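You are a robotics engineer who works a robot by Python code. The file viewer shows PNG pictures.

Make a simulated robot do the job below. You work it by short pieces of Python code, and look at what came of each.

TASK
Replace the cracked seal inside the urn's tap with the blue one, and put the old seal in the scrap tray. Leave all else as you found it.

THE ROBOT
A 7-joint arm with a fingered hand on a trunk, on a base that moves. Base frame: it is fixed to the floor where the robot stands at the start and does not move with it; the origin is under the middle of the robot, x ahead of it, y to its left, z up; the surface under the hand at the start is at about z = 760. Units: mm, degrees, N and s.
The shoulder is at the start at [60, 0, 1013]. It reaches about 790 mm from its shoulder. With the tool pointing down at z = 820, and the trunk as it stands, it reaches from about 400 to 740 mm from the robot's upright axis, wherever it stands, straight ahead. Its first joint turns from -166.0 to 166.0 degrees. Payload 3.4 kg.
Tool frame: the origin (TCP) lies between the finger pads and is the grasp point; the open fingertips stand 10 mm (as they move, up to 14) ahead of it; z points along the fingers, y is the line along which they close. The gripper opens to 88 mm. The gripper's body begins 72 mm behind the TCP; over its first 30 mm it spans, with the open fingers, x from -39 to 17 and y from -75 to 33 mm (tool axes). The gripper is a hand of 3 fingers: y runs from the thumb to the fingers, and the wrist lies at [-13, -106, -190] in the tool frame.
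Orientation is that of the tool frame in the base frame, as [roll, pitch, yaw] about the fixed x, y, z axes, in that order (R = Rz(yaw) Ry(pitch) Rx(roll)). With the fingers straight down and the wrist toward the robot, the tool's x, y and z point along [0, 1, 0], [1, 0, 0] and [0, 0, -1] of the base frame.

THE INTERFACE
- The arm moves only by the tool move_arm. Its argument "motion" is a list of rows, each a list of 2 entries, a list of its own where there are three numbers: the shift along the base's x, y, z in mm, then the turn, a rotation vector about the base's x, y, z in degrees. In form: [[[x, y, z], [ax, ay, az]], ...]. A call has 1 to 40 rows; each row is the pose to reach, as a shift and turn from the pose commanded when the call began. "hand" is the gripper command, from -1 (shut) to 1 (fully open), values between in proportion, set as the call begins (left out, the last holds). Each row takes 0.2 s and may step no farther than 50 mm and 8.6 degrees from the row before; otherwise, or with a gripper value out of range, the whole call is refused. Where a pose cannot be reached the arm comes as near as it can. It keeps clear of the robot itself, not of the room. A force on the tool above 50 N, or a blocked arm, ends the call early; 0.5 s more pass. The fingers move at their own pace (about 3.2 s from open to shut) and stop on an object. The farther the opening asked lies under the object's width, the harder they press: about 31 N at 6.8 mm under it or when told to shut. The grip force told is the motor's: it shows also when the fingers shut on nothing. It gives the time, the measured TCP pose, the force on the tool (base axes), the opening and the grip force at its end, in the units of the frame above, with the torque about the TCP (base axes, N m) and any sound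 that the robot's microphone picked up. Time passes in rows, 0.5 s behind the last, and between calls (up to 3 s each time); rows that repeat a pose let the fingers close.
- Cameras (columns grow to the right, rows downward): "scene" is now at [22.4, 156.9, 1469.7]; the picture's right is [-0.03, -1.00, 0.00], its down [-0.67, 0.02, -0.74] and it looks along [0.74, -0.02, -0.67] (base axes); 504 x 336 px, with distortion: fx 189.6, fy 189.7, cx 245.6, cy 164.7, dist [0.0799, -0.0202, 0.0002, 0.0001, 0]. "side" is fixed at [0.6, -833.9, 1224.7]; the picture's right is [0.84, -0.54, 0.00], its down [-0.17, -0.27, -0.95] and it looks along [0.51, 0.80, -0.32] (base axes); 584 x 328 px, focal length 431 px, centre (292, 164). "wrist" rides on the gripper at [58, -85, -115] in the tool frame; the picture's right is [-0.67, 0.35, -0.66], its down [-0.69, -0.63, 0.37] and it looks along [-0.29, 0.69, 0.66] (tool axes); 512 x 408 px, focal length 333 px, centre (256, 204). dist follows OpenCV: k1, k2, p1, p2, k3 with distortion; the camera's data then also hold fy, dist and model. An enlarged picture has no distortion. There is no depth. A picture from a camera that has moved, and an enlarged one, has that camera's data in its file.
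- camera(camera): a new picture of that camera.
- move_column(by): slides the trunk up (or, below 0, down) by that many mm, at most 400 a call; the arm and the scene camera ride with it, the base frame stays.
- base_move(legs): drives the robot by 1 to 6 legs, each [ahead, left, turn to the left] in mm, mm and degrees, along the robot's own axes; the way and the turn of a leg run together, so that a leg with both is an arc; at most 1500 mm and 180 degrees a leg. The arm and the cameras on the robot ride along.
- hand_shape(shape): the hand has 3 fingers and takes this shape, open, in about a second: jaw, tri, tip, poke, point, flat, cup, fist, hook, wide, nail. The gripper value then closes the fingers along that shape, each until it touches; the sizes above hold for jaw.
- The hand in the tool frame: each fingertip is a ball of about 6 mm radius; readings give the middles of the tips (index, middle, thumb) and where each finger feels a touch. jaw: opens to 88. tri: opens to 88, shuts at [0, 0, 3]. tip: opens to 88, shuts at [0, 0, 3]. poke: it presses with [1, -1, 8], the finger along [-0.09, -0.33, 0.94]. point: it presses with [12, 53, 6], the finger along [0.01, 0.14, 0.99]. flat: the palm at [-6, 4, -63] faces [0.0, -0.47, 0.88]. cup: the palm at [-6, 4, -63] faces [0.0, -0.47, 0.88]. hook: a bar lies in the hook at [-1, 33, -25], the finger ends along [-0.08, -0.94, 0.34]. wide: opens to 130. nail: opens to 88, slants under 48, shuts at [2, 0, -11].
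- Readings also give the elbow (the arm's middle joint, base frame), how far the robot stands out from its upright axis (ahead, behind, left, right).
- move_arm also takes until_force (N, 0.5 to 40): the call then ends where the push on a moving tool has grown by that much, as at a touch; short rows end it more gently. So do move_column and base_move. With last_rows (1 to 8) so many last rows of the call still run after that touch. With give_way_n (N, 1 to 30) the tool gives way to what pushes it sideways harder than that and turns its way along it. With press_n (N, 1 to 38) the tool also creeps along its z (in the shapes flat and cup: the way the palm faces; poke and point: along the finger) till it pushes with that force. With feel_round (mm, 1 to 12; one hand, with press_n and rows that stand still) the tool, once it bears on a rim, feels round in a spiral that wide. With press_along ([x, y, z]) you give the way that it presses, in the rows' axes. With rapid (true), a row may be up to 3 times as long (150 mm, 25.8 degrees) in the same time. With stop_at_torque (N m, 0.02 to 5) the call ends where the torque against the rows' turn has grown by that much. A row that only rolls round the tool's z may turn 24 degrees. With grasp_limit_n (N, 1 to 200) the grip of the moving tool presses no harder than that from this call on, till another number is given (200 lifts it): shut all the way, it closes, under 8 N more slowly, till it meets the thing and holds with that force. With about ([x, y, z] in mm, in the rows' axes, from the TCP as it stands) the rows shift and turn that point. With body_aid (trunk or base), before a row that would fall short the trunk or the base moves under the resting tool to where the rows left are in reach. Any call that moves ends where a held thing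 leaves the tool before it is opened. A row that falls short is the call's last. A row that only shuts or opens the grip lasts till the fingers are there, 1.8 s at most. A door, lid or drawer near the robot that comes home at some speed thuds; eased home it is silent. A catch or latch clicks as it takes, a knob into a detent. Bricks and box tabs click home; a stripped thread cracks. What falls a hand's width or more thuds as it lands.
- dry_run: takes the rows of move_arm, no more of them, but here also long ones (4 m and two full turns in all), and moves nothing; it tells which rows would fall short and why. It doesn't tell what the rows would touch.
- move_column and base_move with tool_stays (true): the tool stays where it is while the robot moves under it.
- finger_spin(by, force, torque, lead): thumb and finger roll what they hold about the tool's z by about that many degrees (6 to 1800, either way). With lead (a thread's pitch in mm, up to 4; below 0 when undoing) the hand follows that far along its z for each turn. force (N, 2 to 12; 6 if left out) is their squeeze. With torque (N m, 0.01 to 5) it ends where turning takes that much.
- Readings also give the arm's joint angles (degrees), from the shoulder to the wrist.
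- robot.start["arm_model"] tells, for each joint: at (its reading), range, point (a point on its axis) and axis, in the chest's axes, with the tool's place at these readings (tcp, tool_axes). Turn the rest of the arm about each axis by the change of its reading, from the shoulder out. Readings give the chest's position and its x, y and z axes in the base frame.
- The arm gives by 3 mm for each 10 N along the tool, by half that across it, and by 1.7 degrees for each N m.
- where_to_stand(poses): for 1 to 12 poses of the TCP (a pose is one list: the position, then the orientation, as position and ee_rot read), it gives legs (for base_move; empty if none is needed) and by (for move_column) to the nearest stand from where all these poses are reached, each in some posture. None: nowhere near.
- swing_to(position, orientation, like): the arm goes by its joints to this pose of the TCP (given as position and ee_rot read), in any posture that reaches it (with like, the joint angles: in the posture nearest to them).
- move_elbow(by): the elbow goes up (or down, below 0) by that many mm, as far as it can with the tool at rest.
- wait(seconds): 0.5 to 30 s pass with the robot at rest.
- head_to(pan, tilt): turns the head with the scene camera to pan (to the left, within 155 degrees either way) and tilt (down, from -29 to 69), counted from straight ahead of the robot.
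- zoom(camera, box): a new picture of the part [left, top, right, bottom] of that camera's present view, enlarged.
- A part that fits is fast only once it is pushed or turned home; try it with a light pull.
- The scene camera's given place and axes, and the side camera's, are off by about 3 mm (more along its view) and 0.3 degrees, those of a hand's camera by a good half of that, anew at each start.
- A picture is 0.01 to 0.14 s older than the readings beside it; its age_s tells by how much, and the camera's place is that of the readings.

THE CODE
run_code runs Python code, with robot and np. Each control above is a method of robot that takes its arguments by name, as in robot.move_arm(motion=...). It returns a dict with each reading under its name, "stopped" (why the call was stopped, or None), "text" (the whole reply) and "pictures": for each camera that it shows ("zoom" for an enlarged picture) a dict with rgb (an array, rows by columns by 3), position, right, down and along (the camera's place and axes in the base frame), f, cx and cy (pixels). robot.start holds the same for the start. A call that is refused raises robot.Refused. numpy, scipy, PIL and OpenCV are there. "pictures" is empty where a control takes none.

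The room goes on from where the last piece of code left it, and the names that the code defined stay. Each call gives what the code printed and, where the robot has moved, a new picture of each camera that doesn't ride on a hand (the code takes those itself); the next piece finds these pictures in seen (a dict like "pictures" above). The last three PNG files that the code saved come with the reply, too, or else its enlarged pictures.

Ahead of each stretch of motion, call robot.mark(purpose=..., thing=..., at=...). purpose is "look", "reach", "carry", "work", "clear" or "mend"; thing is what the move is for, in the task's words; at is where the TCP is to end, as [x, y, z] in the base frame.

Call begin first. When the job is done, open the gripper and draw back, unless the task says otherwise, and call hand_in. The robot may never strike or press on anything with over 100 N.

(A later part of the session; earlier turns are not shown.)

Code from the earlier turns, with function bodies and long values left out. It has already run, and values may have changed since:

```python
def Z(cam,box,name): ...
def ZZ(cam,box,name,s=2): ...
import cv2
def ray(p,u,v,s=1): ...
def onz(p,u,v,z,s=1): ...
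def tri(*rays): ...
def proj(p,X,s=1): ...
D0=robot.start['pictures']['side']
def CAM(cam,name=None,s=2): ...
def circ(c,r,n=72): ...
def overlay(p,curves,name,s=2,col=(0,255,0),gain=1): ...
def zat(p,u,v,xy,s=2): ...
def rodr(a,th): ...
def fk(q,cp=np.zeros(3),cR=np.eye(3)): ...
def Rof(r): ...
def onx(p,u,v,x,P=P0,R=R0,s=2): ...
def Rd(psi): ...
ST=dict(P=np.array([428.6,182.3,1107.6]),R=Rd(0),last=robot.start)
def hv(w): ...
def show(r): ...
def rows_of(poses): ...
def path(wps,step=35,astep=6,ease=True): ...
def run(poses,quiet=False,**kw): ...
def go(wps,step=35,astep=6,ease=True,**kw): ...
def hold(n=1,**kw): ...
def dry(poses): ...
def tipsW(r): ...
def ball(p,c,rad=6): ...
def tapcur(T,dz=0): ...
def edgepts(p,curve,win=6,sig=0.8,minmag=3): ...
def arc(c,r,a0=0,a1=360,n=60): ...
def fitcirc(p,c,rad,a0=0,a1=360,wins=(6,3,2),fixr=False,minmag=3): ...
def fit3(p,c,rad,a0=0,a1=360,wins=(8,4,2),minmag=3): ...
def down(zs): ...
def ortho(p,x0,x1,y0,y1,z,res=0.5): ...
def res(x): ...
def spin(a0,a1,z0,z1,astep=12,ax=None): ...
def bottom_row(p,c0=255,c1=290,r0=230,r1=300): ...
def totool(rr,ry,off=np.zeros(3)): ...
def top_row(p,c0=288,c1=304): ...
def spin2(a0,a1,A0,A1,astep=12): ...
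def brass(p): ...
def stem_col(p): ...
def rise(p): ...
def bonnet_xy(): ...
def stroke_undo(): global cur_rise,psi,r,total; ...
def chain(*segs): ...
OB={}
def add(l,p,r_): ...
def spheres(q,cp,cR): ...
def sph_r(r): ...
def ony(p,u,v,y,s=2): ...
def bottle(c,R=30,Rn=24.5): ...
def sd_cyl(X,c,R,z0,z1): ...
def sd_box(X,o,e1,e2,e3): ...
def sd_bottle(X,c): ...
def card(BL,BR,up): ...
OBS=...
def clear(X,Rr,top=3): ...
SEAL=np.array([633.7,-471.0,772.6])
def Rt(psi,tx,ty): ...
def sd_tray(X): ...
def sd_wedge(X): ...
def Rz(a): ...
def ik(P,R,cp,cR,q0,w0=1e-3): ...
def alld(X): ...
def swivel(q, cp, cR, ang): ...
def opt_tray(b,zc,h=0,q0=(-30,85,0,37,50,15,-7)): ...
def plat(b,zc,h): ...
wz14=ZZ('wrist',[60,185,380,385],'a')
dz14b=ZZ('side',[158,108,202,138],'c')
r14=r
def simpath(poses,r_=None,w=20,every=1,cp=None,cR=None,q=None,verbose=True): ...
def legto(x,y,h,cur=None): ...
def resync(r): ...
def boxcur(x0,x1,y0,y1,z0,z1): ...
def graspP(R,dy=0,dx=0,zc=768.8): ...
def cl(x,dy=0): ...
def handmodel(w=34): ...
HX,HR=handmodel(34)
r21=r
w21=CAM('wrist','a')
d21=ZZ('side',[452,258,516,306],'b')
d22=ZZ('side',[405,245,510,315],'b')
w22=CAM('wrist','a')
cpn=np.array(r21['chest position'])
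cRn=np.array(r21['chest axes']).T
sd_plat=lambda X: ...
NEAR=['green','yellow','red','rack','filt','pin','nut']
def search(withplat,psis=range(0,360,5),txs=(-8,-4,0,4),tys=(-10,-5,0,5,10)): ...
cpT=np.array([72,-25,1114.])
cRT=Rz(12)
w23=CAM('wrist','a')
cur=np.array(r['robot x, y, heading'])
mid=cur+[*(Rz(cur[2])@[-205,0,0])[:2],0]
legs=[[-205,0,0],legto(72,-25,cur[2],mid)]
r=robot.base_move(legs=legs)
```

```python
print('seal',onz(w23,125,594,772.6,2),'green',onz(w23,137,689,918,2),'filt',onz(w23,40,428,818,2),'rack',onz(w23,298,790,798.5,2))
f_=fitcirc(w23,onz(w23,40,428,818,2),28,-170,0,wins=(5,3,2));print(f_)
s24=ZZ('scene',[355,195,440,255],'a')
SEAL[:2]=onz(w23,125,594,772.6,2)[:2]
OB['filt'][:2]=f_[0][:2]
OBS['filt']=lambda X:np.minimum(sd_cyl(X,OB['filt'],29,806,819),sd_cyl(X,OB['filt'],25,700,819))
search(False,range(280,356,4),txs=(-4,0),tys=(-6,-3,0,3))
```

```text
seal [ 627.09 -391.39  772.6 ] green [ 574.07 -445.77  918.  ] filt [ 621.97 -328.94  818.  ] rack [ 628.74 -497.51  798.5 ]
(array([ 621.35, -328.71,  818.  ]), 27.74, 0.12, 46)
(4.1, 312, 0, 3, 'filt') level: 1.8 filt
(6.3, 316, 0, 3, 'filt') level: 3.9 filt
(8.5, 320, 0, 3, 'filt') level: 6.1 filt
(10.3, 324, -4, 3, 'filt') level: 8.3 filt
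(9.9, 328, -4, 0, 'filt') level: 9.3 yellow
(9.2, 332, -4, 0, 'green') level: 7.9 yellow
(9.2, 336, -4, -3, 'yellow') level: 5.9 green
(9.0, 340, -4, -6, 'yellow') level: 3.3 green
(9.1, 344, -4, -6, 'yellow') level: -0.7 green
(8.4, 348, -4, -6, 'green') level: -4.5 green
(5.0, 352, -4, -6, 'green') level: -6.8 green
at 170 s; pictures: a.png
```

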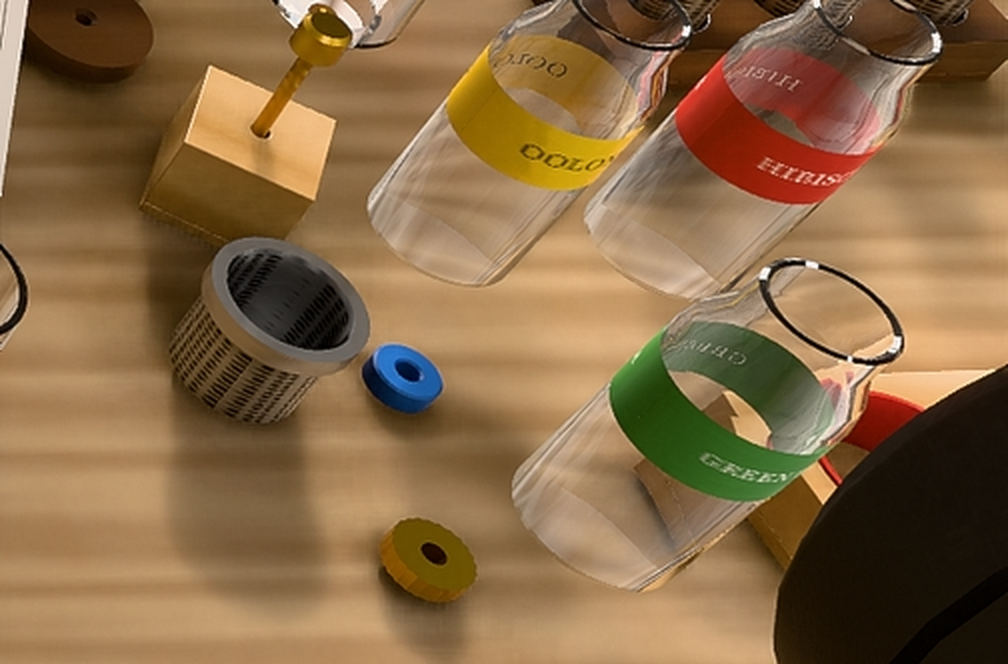

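```python
print(onz(s24,408,370,772.6,2))
OB['green'][:2]=[573.8,-446.0];OB['yellow'][:2]=[703,-433]
RG=Rd(-33);PG=graspP(RG)
ps=path([([420,-300,985],Rt(-5,-2,5)),([600,-380,950],Rd(-31)),([*PG[:2],880],RG)],step=42,astep=7)
simpath(ps+[(PG+[0,0,z],RG) for z in (80,60,40,20,0)],w=34,every=2);dry(ps+[(PG+[0,0,z],RG) for z in (80,40,0)])
robot.mark(purpose='reach',thing='blue seal',at=PG.round(1).tolist())
r=run(ps); r25=r
w25=CAM('wrist','a')
wz25=ZZ('wrist',[60,220,290,400],'b')
```

```text
[ 626.91 -401.09  772.6 ]
0 [ 248. -220.  969.] [  57.   12.  -43.  133.   46.   73. -133.] 0.0 arm [(319.8, 'rods', 0)] hand [(278.9, 'rods', 19), (288.4, 'tbase', 25)]
2 [ 309. -249.  979.] [  52.   11.  -39.  129.   55.   65. -121.] 0.0 arm [(319.5, 'rods', 0)] hand [(249.8, 'oglass', 22), (263.2, 'rods', 23)]
4 [ 381. -282.  984.] [  46.   15.  -35.  123.   63.   55. -109.] 0.0 arm [(314.6, 'rods', 0)] hand [(205.1, 'green', 22), (209.7, 'oglass', 25)]
6 [ 455. -316.  984.] [ 40.  22. -32. 112.  68.  44. -95.] 0.0 arm [(304.3, 'rods', 0)] hand [(134.7, 'green', 22), (181.1, 'oglass', 25)]
8 [ 537. -353.  972.] [ 35.  36. -32.  95.  68.  37. -75.] 0.0 arm [(251.0, 'green', 13)] hand [(71.2, 'green', 24), (135.4, 'yellow', 22)]
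10 [ 598. -379.  951.] [ 29.  51. -38.  77.  64.  34. -51.] 0.0 arm [(202.0, 'rods', 5)] hand [(44.0, 'green', 24), (68.3, 'yellow', 22)]
12 [ 625. -390.  894.] [ 32.  63. -36.  66.  66.  30. -47.] 0.0 arm [(145.4, 'green', 13)] hand [(21.5, 'yellow', 19), (40.8, 'green', 24)]
14 [ 628. -391.  852.] [ 34.  68. -33.  63.  69.  27. -49.] 0.0 arm [(109.7, 'green', 13)] hand [(10.7, 'yellow', 19), (21.8, 'green', 10)]
16 [ 628. -391.  812.] [ 36.  74. -30.  60.  71.  24. -51.] 0.0 arm [(81.1, 'green', 13)] hand [(10.7, 'yellow', 19), (12.7, 'green', 10)]
18 [ 628. -391.  772.] [ 38.  80. -28.  54.  72.  22. -53.] 0.0 arm [(60.7, 'green', 13)] hand [(9.5, 'green', 10), (10.0, 'filt', 4)]
every row is in reach
fingertips at the last pose, as now bent (base frame): [[649.0, -399.0, 768.0], [642.0, -410.0, 769.0], [607.0, -377.0, 769.0]]
| {'t': 173.7, 'stopped': None, 'position': [627.8, -389.8, 878.2], 'ee_rot': [-180.0, 0.0, 57.3], 'ft_force': [0.7, 0.3, -0.2], 'ft_torque': [0.01, -0.02, -0.02], 'width': 33.6, 'grasp_force': 0.0, 'fingertips': [[5.1, 22.6, 4.2], [-9.5, 23.1, 3.1], [-0.2, -23.8, 2.6]]}
| joint angles: [32.8, 65.4, -34.7, 64.0, 66.3, 29.5, -46.2] ; joints allow a turn about the tool's z of: [60.0, -40.0]
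at 174 s; pictures: scene, side, a.png, b.png
```

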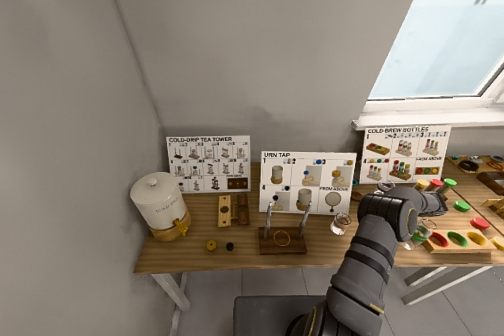

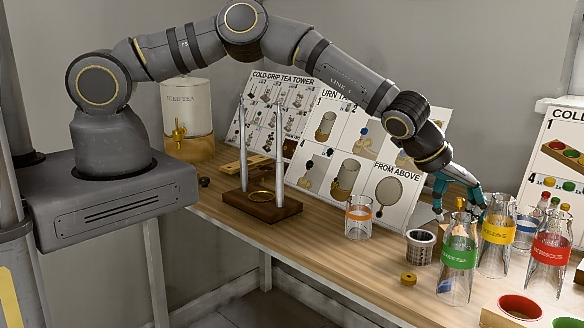

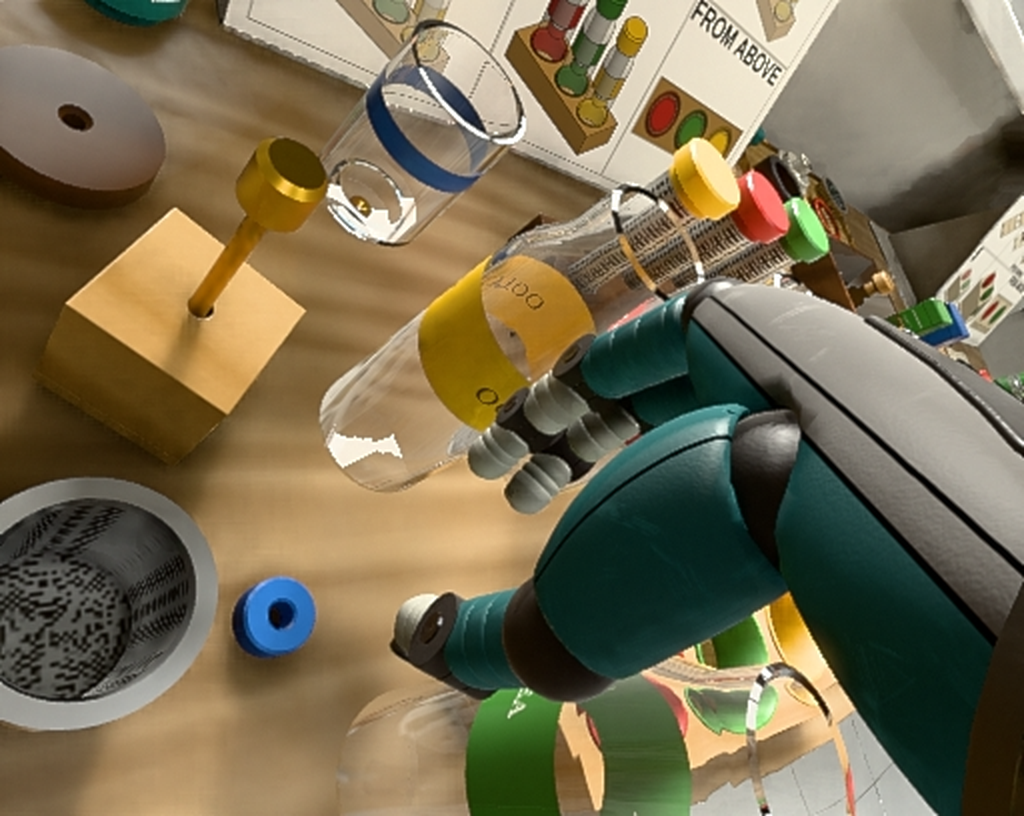

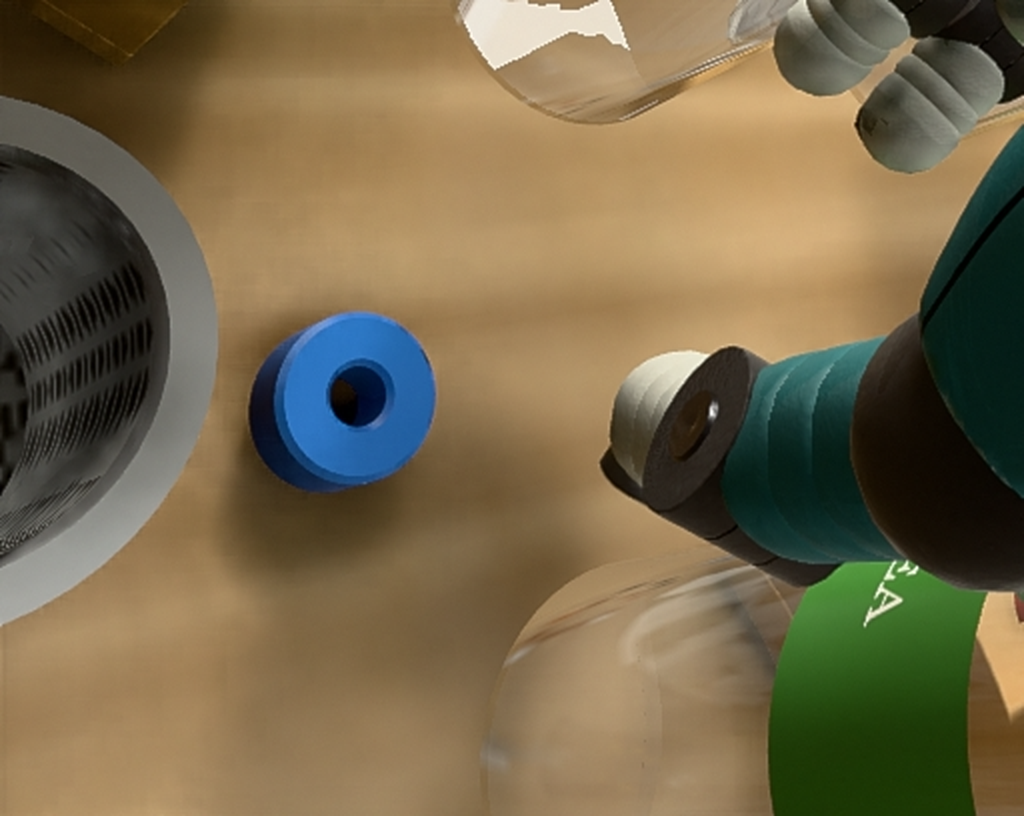

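```python
c=onz(wz25,360,394,772.6,2);f_=fitcirc(wz25,c,11.6,wins=(2,1.5));print(c,f_,fitcirc(wz25,c,5.2,wins=(1.5,1)))
print('filt',fitcirc(w25,onz(w25,85,605,818,2),27.7,-170,0,wins=(6,3,2)),'yellow',onz(w25,657,243,918,2),'green',onz(w25,793,750,918,2))
d=f_[0][:2]-SEAL[:2];print(d)
for k in ('green','yellow','filt'): OB[k][:2]+=d
SEAL[:2]+=d
def camgrasp(c,R): return c[:2]-(R@np.array([-0.5,-0.4,0]))[:2]
tgt=camgrasp(SEAL,RG); corr=tgt-r25['position'][:2]; print(tgt,corr)
assert np.linalg.norm(corr)<8
r=go([[ST['P'][0]+corr[0],ST['P'][1]+corr[1],860],[ST['P'][0]+corr[0],ST['P'][1]+corr[1],789]],step=20); r26=r
wz26=ZZ('wrist',[120,185,350,365],'a')
d26=ZZ('side',[395,200,560,315],'b')
```

```text
[ 628.62 -390.7   772.6 ] (array([ 628.58, -391.03,  772.6 ]), 11.72, 0.07, 43) (array([ 628.52, -390.8 ,  772.6 ]), 5.33, 0.04, 36)
filt (array([ 622.87, -326.35,  818.  ]), 27.72, 0.02, 60) yellow [ 705.25 -426.01  918.  ] green [ 580.93 -437.89  918.  ]
[1.5  0.36]
[ 629.19 -390.83] [ 1.39 -1.03]
| {'t': 175.5, 'stopped': None, 'position': [627.6, -391.7, 788.8], 'ee_rot': [-179.9, 0.0, 56.8], 'ft_force': [-1.1, 0.2, -1.0], 'ft_torque': [-0.01, -0.01, -0.01], 'width': 33.6, 'grasp_force': 0.0, 'fingertips': [[5.1, 22.6, 4.2], [-9.5, 23.1, 3.1], [-0.2, -23.8, 2.6]]}
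| joint angles: [37.8, 77.7, -28.0, 55.5, 69.4, 22.5, -50.0] ; joints allow a turn about the tool's z of: [50.0, -30.0]
at 175 s; pictures: scene, side, a.png, b.png
```

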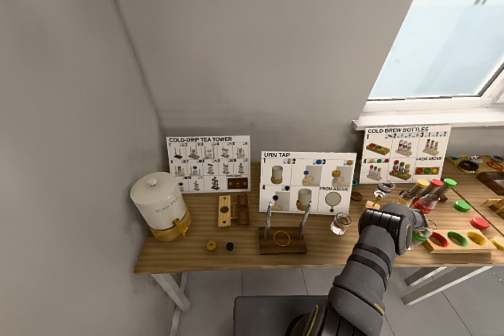

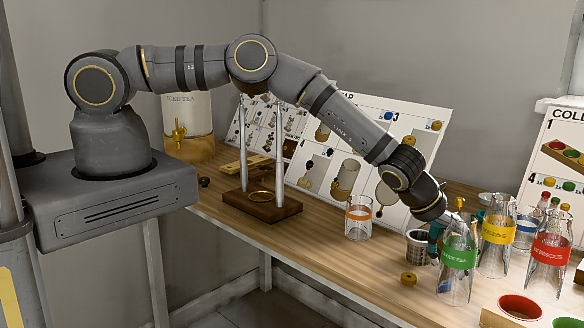

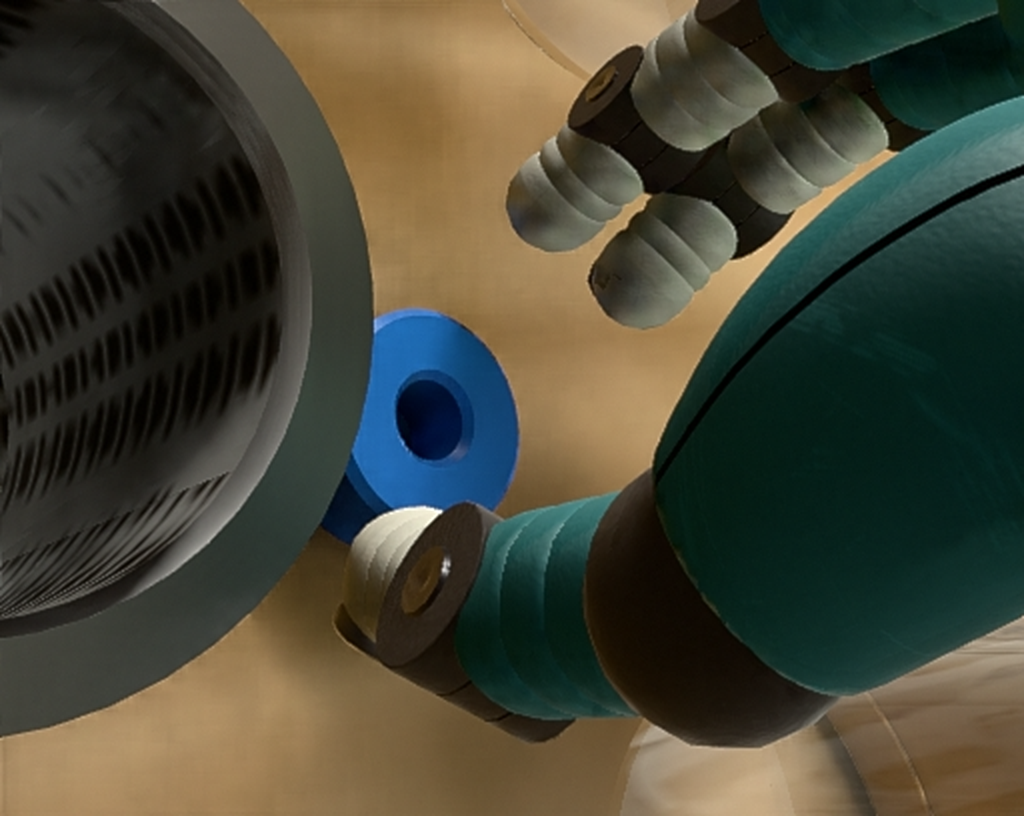

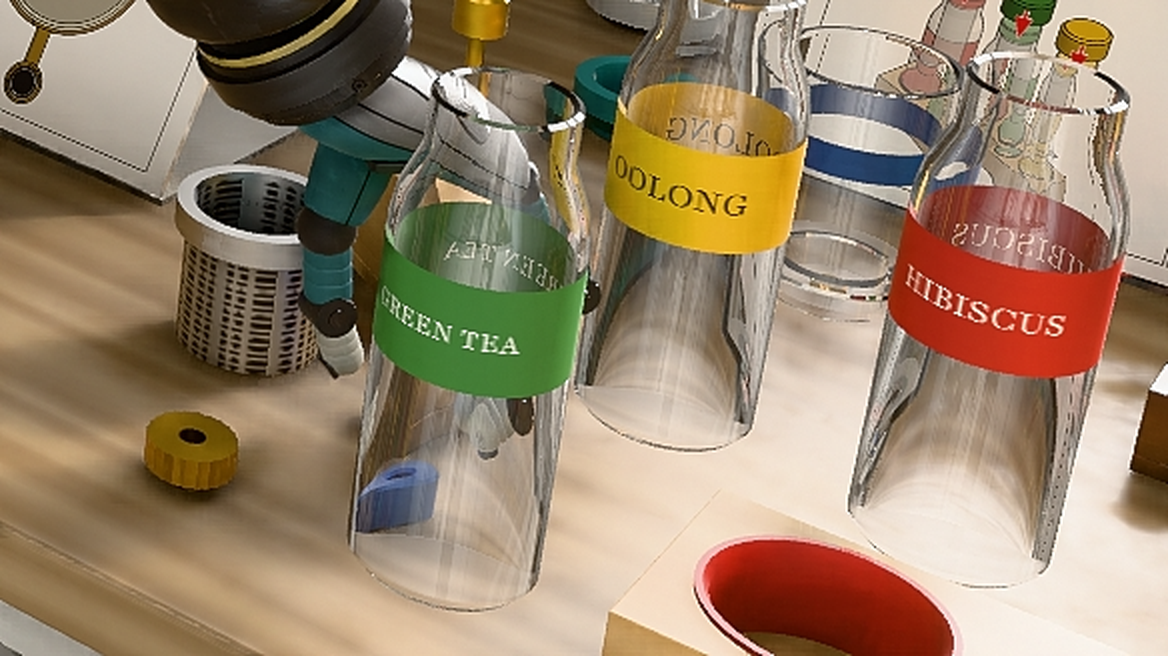

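```python
def intool(rr,c): return Rof(rr).T@(np.array(c)-rr['position'])
c=onz(wz26,434,417,772.6,2);f1=fitcirc(wz26,c,5.3,wins=(2,1.5));f2=fitcirc(wz26,c,11.7,-120,-30,wins=(2,1.5));print(f1,f2)
# the old seal as it was held, for comparison
c0_=onz(wz14,600,380,r14['position'][2]+1.7,2);g1=fitcirc(wz14,c0_,5.3,wins=(2,1.5));print(g1,intool(r14,g1[0]))
tgt=camgrasp(f1[0],RG); corr=tgt-r26['position'][:2]; print(tgt,corr,intool(r26,f1[0]))
assert np.linalg.norm(corr)<4
P=ST['P']+[*corr,0]
r=run([(P-[0,0,z],ST['R']) for z in (3,7,10.5,13,14.5,15.7,16.7,17.4)],until_force=2.5)
r=hold(2,hand=-1,grasp_limit_n=14); r27=r
wz27=ZZ('wrist',[120,185,350,365],'a')
d27=ZZ('side',[395,200,560,315],'b')
```

```text
(array([ 626.59, -390.12,  772.6 ]), 5.21, 0.05, 55) (array([ 626.17, -389.08,  772.6 ]), 12.37, 0.03, 60)
(array([ 396.38,  450.63, 1002.4 ]), 5.06, 0.11, 44) [-2.46 -2.19 -1.7 ]
[ 627.2  -389.92] [-0.4   1.78] [ 0.77 -1.68 16.2 ]
| {'t': 177.4, 'stopped': None, 'position': [629.2, -388.7, 772.7], 'ee_rot': [-179.9, 0.0, 56.8], 'ft_force': [0.3, -0.2, -0.2], 'ft_torque': [0.01, -0.03, 0.04], 'width': 33.6, 'grasp_force': 0.0, 'fingertips': [[5.1, 22.6, 4.2], [-9.5, 23.1, 3.1], [-0.2, -23.8, 2.6]]}
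| joint angles: [38.4, 80.2, -26.9, 53.6, 69.7, 21.2, -50.4] ; joints allow a turn about the tool's z of: [50.0, -30.0]
| {'t': 178.7, 'stopped': None, 'position': [629.3, -388.8, 772.8], 'ee_rot': [-179.9, 0.0, 56.8], 'ft_force': [0.4, -0.7, -0.4], 'ft_torque': [-0.02, 0.03, 0.0], 'width': 17.3, 'grasp_force': 13.5, 'fingertips': [[4.5, 11.8, 2.6], [-9.1, 15.0, 2.8], [0.3, -14.7, 2.1]]}
| mean force: [-0.01, -0.1, 0.18] ; touch: [[3.3, 8.9, 3.6], [-7.4, 10.9, 2.6], [-0.8, -11.6, 2.4]] ; joint angles: [38.4, 80.2, -26.9, 53.6, 69.7, 21.2, -50.4] ; joints allow a turn about the tool's z of: [50.0, -30.0]
at 179 s; pictures: scene, side, a.png, b.png
```

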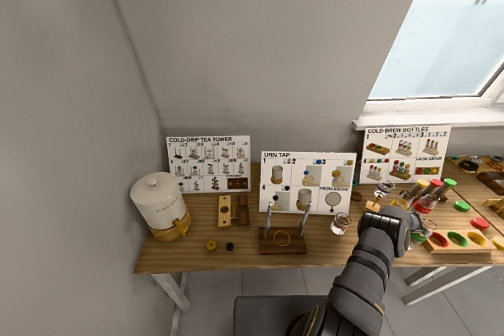

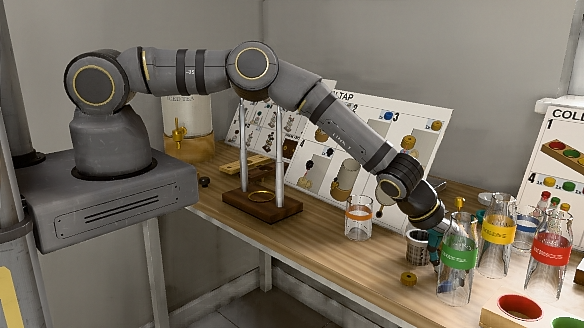

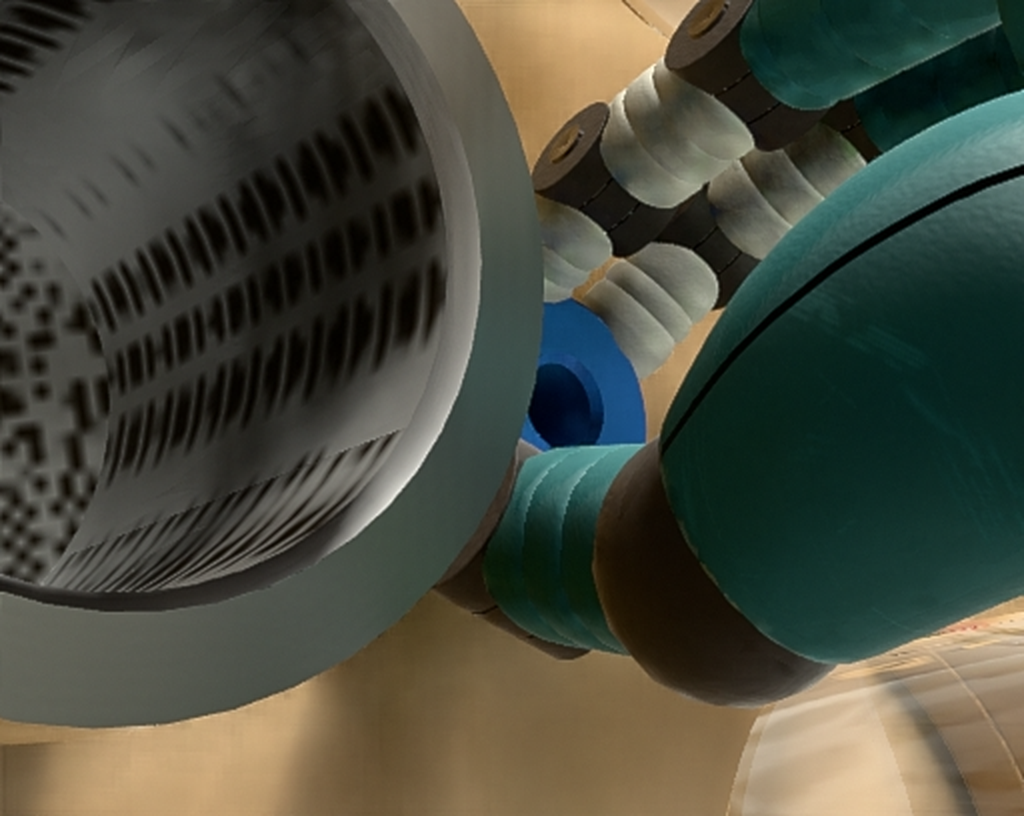

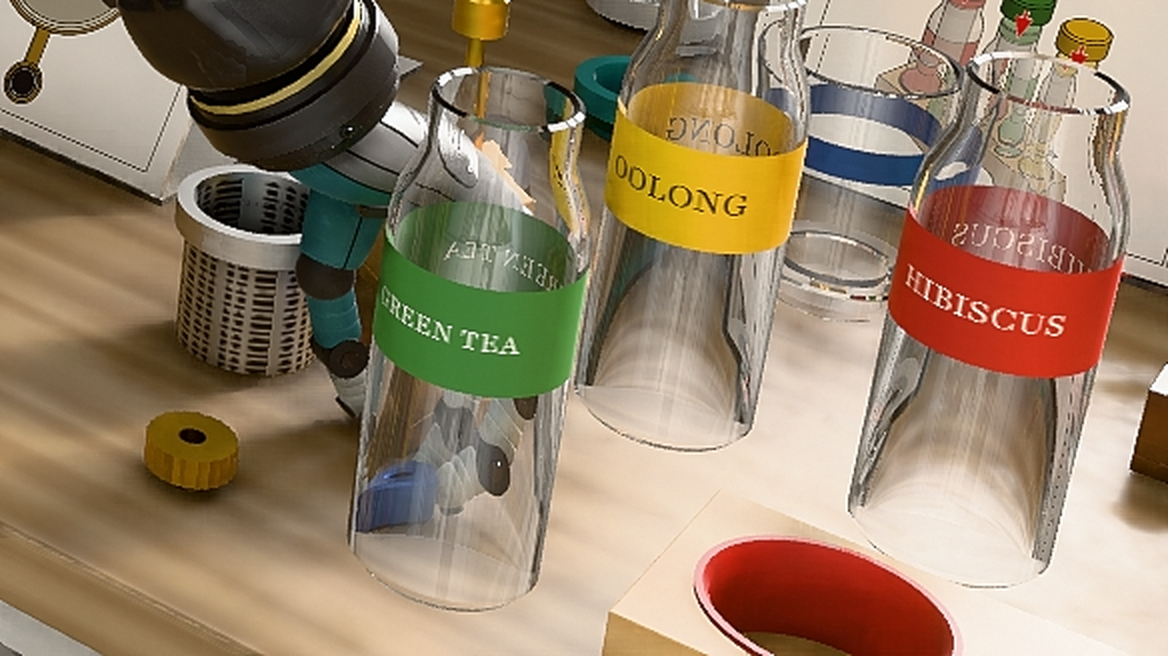

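```python
robot.mark(purpose='carry',thing='blue seal',at=[398,452,899])
P=ST['P'].copy()
r=run([(P+[0,0,z],ST['R']) for z in (4,12,28,55,90,125,155,172)]); r28=r
wz28=ZZ('wrist',[150,185,380,365],'a')
u,v=proj(D0,ST['P'])
dz28=ZZ('side',[u-30,v-22,u+30,v+18],'b')
ps=path([([560,-230,1070],Rd(-22)),([490,60,1105],Rd(-5)),([425,330,1055],Rd(4)),([399,447,975],Rd(6)),([398.5,452,952],Rd(6))],step=42,astep=7)
simpath(ps,every=2);dry(ps)
```

```text
| {'t': 180.8, 'stopped': None, 'position': [628.0, -389.2, 944.6], 'ee_rot': [180.0, 0.0, 56.8], 'ft_force': [1.4, -0.6, -0.4], 'ft_torque': [0.0, 0.0, 0.04], 'width': 16.0, 'grasp_force': 13.7, 'fingertips': [[5.2, 10.2, 3.6], [-9.1, 15.0, 2.8], [-0.5, -16.4, 2.3]]}
| touch: [[2.8, 8.8, 2.3], [-8.5, 10.4, 3.1], [-0.9, -12.1, 1.5]] ; joint angles: [30.0, 59.0, -39.9, 64.9, 60.8, 35.8, -39.5] ; joints allow a turn about the tool's z of: [70.0, -40.0]
0 [ 624. -382.  953.] [ 29.  56. -40.  68.  61.  35. -41.] 0.0 arm [(180.6, 'rods', 5)] hand [(55.8, 'yellow', 22), (56.3, 'green', 24)]
2 [ 600. -332. 1007.] [ 20.  41. -43.  85.  57.  35. -45.] 0.0 arm [(236.5, 'rods', 5)] hand [(112.5, 'green', 24), (127.1, 'yellow', 22)]
4 [ 573. -268. 1055.] [  5.  25. -49.  98.  46.  34. -41.] 0.0 arm [(259.6, 'rods', 14)] hand [(187.9, 'rods', 26), (188.4, 'green', 24)]
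6 [ 550. -198. 1077.] [-13.   9. -57. 110.  26.  30. -27.] 0.0 arm [(236.1, 'rods', 14)] hand [(163.0, 'rods', 26), (217.7, 'oglass', 24)]
8 [ 530. -119. 1091.] [-14.  -8. -41. 120.  -9.  29.   5.] 0.0 arm [(218.3, 'rods', 14)] hand [(105.1, 'rods', 0), (235.2, 'oglass', 24)]
10 [ 511.  -35. 1101.] [-13. -16. -25. 126. -22.  33.  23.] 0.0 arm [(219.5, 'rods', 14)] hand [(52.8, 'rods', 0), (248.9, 'card1', 23)]
12 [ 493.   49. 1105.] [-15. -18. -12. 128. -27.  37.  37.] 0.0 arm [(227.5, 'rods', 14)] hand [(63.5, 'rods', 24), (255.7, 'card1', 22)]
14 [ 473.  130. 1101.] [-18. -15.  -0. 127. -31.  40.  51.] 0.0 arm [(221.7, 'rods', 14)] hand [(50.5, 'rods', 0), (260.2, 'card1', 22)]
16 [ 453.  213. 1087.] [-23.  -7.   9. 122. -36.  43.  67.] 0.0 arm [(228.4, 'rods', 14)] hand [(73.5, 'rods', 24), (260.4, 'wedge', 22)]
18 [ 434.  292. 1067.] [-29.   5.  15. 113. -43.  47.  80.] 0.0 arm [(248.9, 'rods', 14)] hand [(143.7, 'rods', 22), (183.8, 'urn', 23)]
20 [ 416.  370. 1039.] [-37.  19.  17. 101. -50.  52.  89.] 0.0 arm [(235.0, 'urn', 14)] hand [(104.0, 'urn', 23), (218.7, 'rods', 19)]
22 [400. 439. 989.] [-45.  35.  16.  88. -55.  54.  96.] 0.0 arm [(171.4, 'urn', 13)] hand [(34.9, 'urn', 20), (276.3, 'rods', 10)]
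24 [398. 452. 952.] [-47.  41.  15.  85. -58.  52.  99.] 0.0 arm [(140.3, 'urn', 13)] hand [(17.4, 'urn', 0), (287.2, 'rods', 10)]
every row is in reach
fingertips at the last pose, as now bent (base frame): [[409.0, 458.0, 949.0], [414.0, 445.0, 949.0], [382.0, 451.0, 950.0]]
at 181 s; pictures: scene, side, a.png, b.png
```

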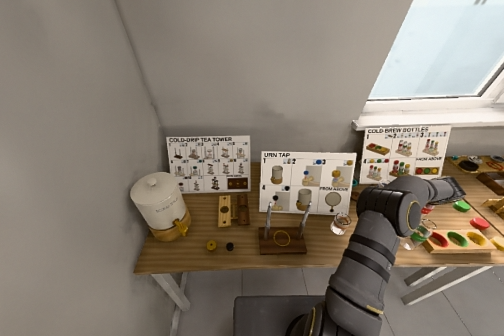

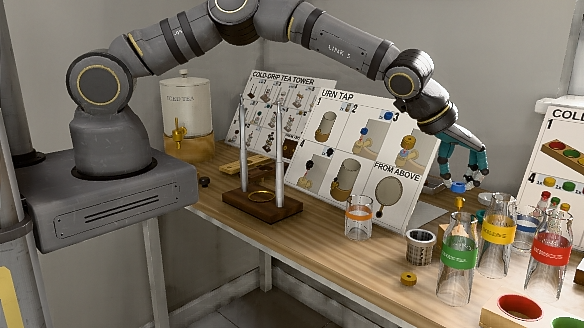

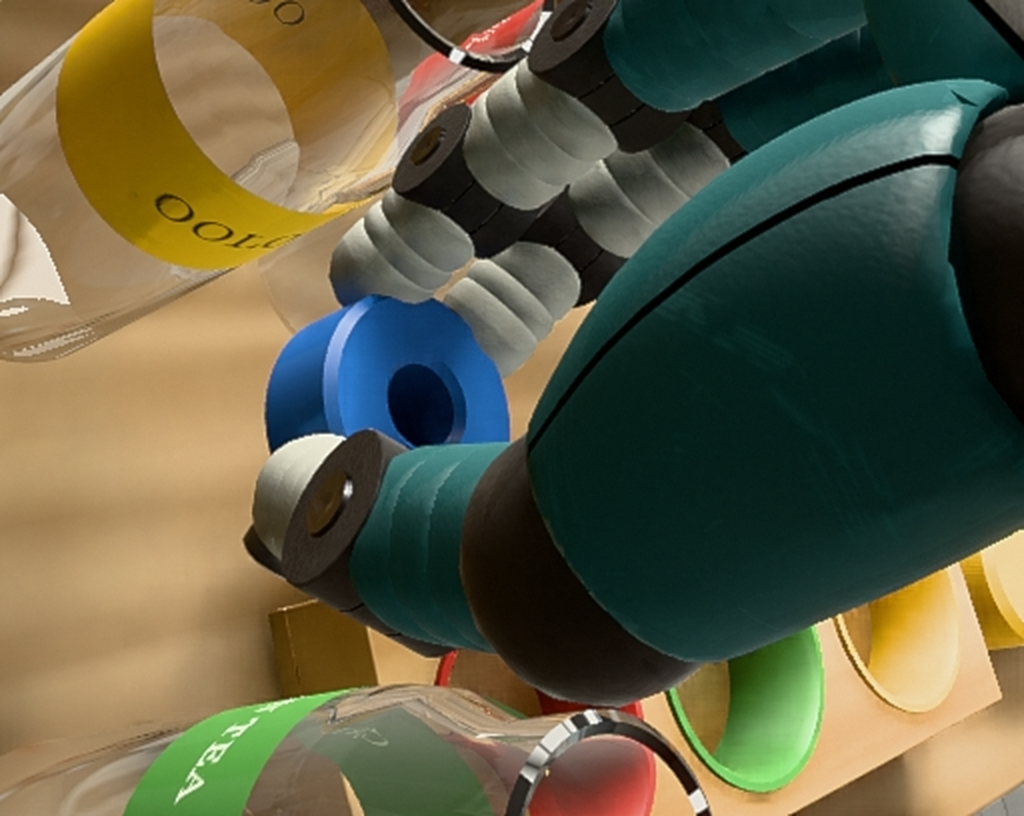

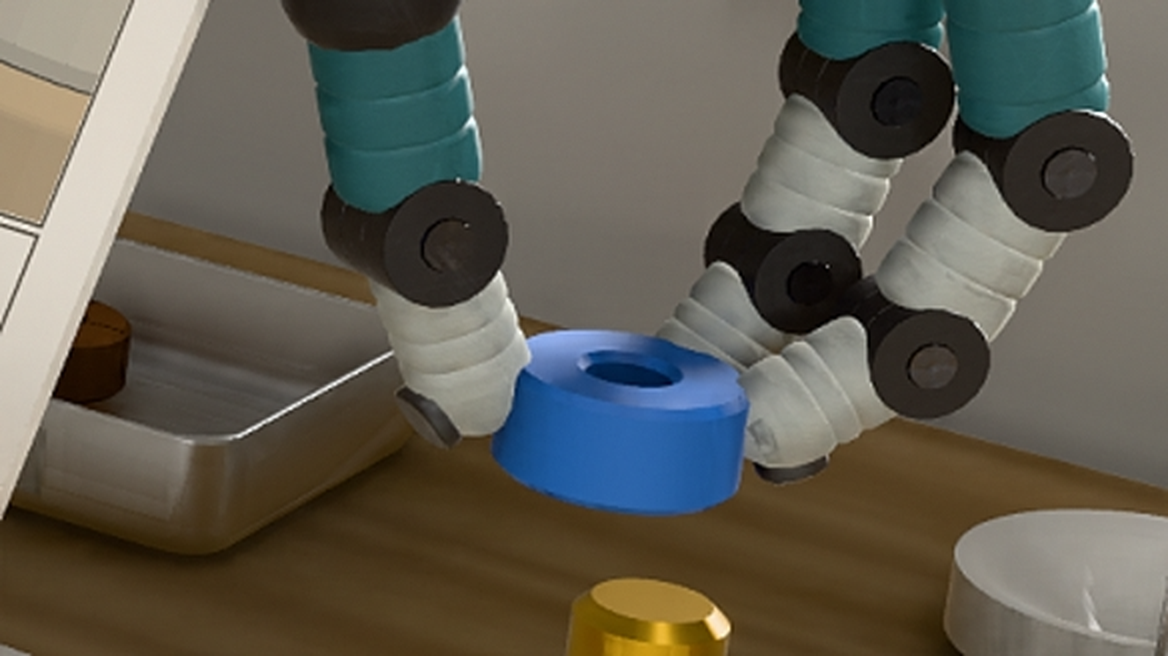

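```python
wz29=ZZ('wrist',[150,185,380,365],'a')
dz29=ZZ('side',[u-30,v-22,u+30,v+18],'b')
def shift(a,b,box):
    x0,y0,x1,y1=box; A=cv2.cvtColor(a['rgb'],cv2.COLOR_RGB2GRAY).astype(np.float32)[y0:y1,x0:x1];B=cv2.cvtColor(b['rgb'],cv2.COLOR_RGB2GRAY).astype(np.float32)[y0:y1,x0:x1]
    return cv2.phaseCorrelate(A,B,cv2.createHanningWindow(A.shape[::-1],cv2.CV_32F))
print(shift(wz28,wz29,(140,150,260,225)),shift(wz28,wz29,(165,50,260,150)))
c=np.array(r28['position']);cc=zat(dz29,632,368,c[:2]);print(cc-c)
overlay(dz29,[circ(cc,11.6),circ(cc,5.2),circ(cc-[0,0,11],12.5)],'c')
```

```text
((-0.022782519413681257, 0.554704688576031), 0.9969513903723822) ((-0.00620145748218448, 0.02030285682702271), 0.9932517286141713)
[ 3.26 -4.67 -0.95]
at 181 s; pictures: a.png, b.png, c.png
```

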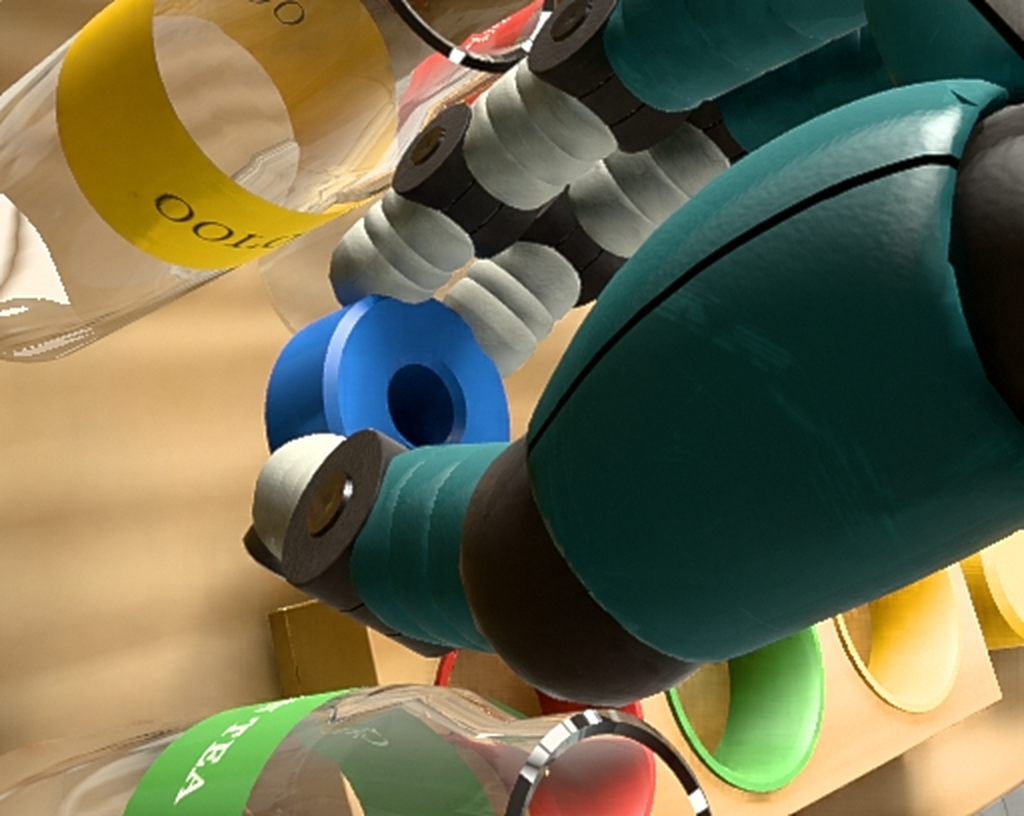

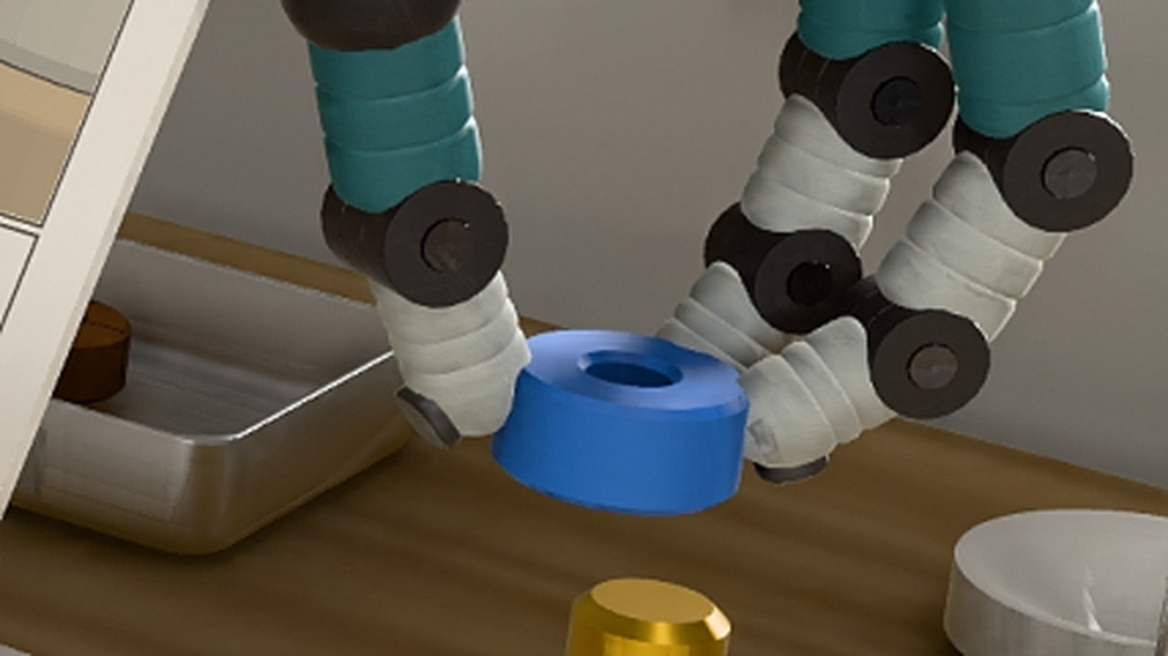

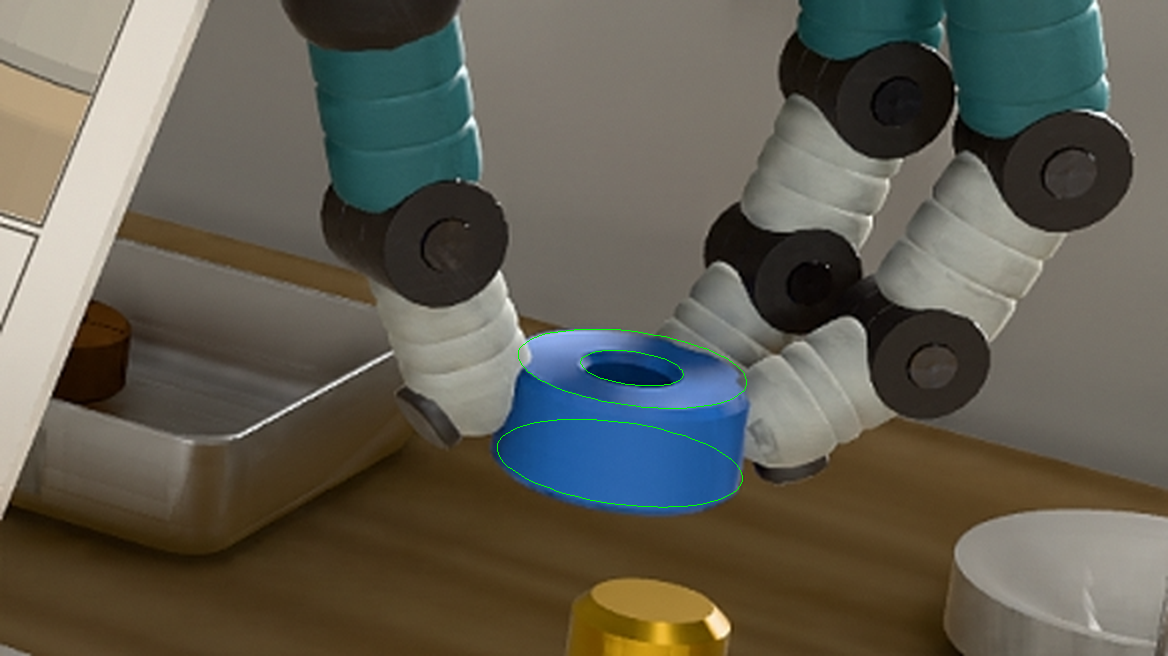

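```python
ps=path([([560,-230,1070],Rd(-22)),([490,60,1105],Rd(-5)),([425,330,1055],Rd(4)),([399,445,985],Rd(6)),([398.5,452,958],Rd(6))],step=34,astep=7)
r=run(ps); r30=r
wz30=ZZ('wrist',[120,185,350,365],'a')
dz30=ZZ('side',[158,100,202,130],'b')
```

```text
| {'t': 187.5, 'stopped': None, 'position': [396.9, 454.5, 958.4], 'ee_rot': [-179.9, 0.2, 96.0], 'ft_force': [-0.1, 0.4, 0.1], 'ft_torque': [0.04, 0.0, 0.02], 'width': 14.3, 'grasp_force': 13.8, 'fingertips': [[5.2, 10.2, 3.6], [-8.4, 14.5, 3.1], [-0.7, -16.5, 2.6]]}
| touch: [[3.6, 8.0, 3.6], [-8.6, 9.9, 3.0], [-2.1, -12.9, 3.4]] ; joint angles: [-53.0, 39.5, 6.9, 84.6, -51.1, 50.5, 95.6] ; joints allow a turn about the tool's z of: [50.0, -150.0]
at 187 s; pictures: scene, side, a.png, b.png
```

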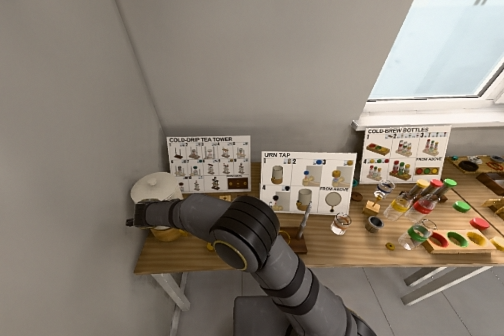

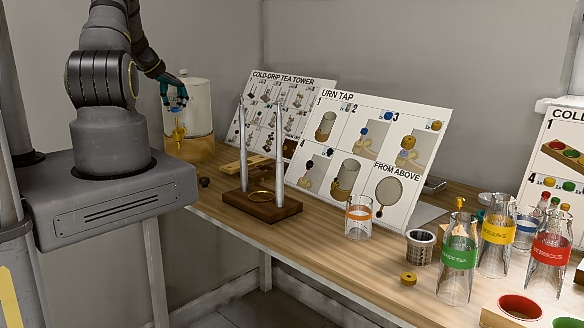

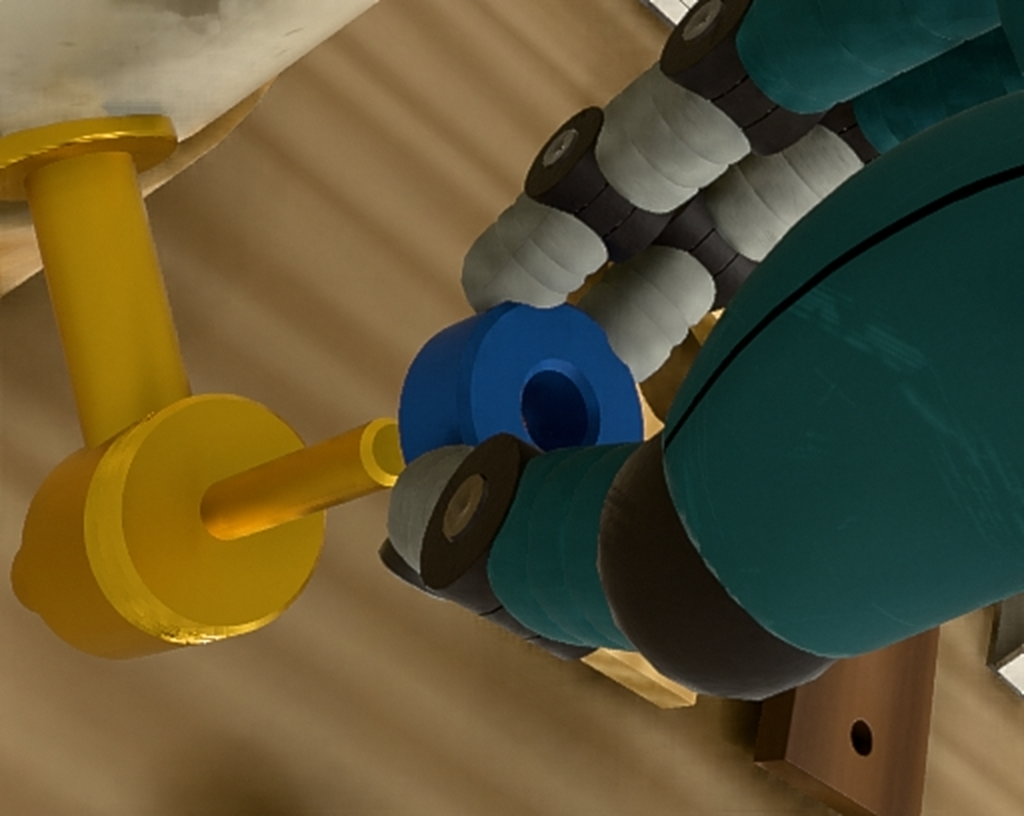

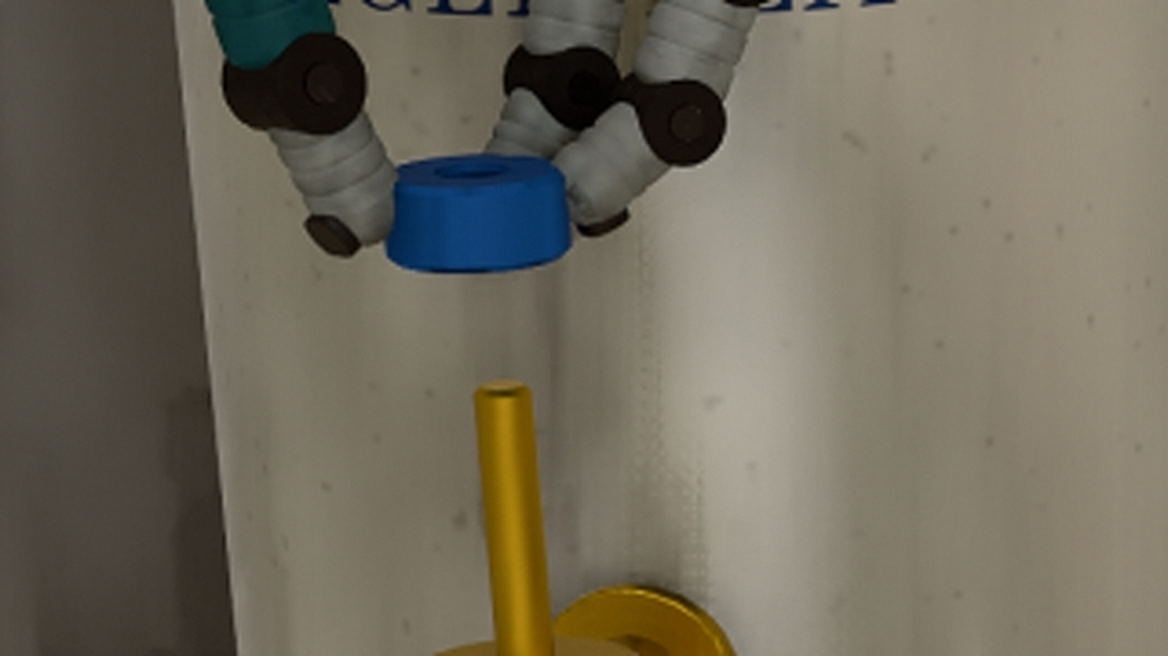

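```python
def rayto(p,X): d=np.array(X)-p['position']; return np.array(p['position'],float),d/np.linalg.norm(d)
rb_side=ray(dz14b,526,489,2); rt_side=ray(dz14b,503,211,2)
fb=fitcirc(wz30,onz(wz30,223,511,888.5,2),15,-150,170,wins=(4,2,1.5));print(fb)
B,e=tri(rayto(wz30,fb[0]),rb_side);print('base',B,e)
Tp,e=tri(ray(wz30,394,450,2),rt_side);print('top',Tp,e)
fs=fitcirc(wz30,onz(wz30,560,408,958.5,2),5.2,-110,150,wins=(2,1.5),minmag=1.5);print(fs)
Sx,e=tri(rayto(wz30,fs[0]),ray(dz30,471,171,2));print('seal',Sx,e)
cs=zat(dz30,471,171,Sx[:2])
overlay(dz30,[circ(cs,11.5),circ(cs,5.2),circ(cs-[0,0,11],12.5)],'b',gain=1.6)
cw=onz(wz30,*proj(wz30,fs[0]),Sx[2]);bw=onz(wz30,*proj(wz30,fb[0]),B[2])
overlay(wz30,[circ(cw,11.5),circ(cw,5.2),circ(cw-[0,0,1],12.5),circ(cw-[0,0,11],12.5),circ(bw,fb[1]),circ(bw+[0,0,39.3],4),circ(bw,4)],'a',gain=1.8)
```

```text
(array([398.41, 451.05, 888.5 ]), 15.03, 0.03, 43)
base [398.14 451.29 889.55] [0.21, 0.21]
top [398.19 451.27 929.57] [0.45, 0.45]
(array([397.32, 449.6 , 958.5 ]), 5.27, 0.05, 54)
seal [396.22 450.39 960.5 ] [0.35, 0.35]
at 187 s; pictures: b.png, a.png
```

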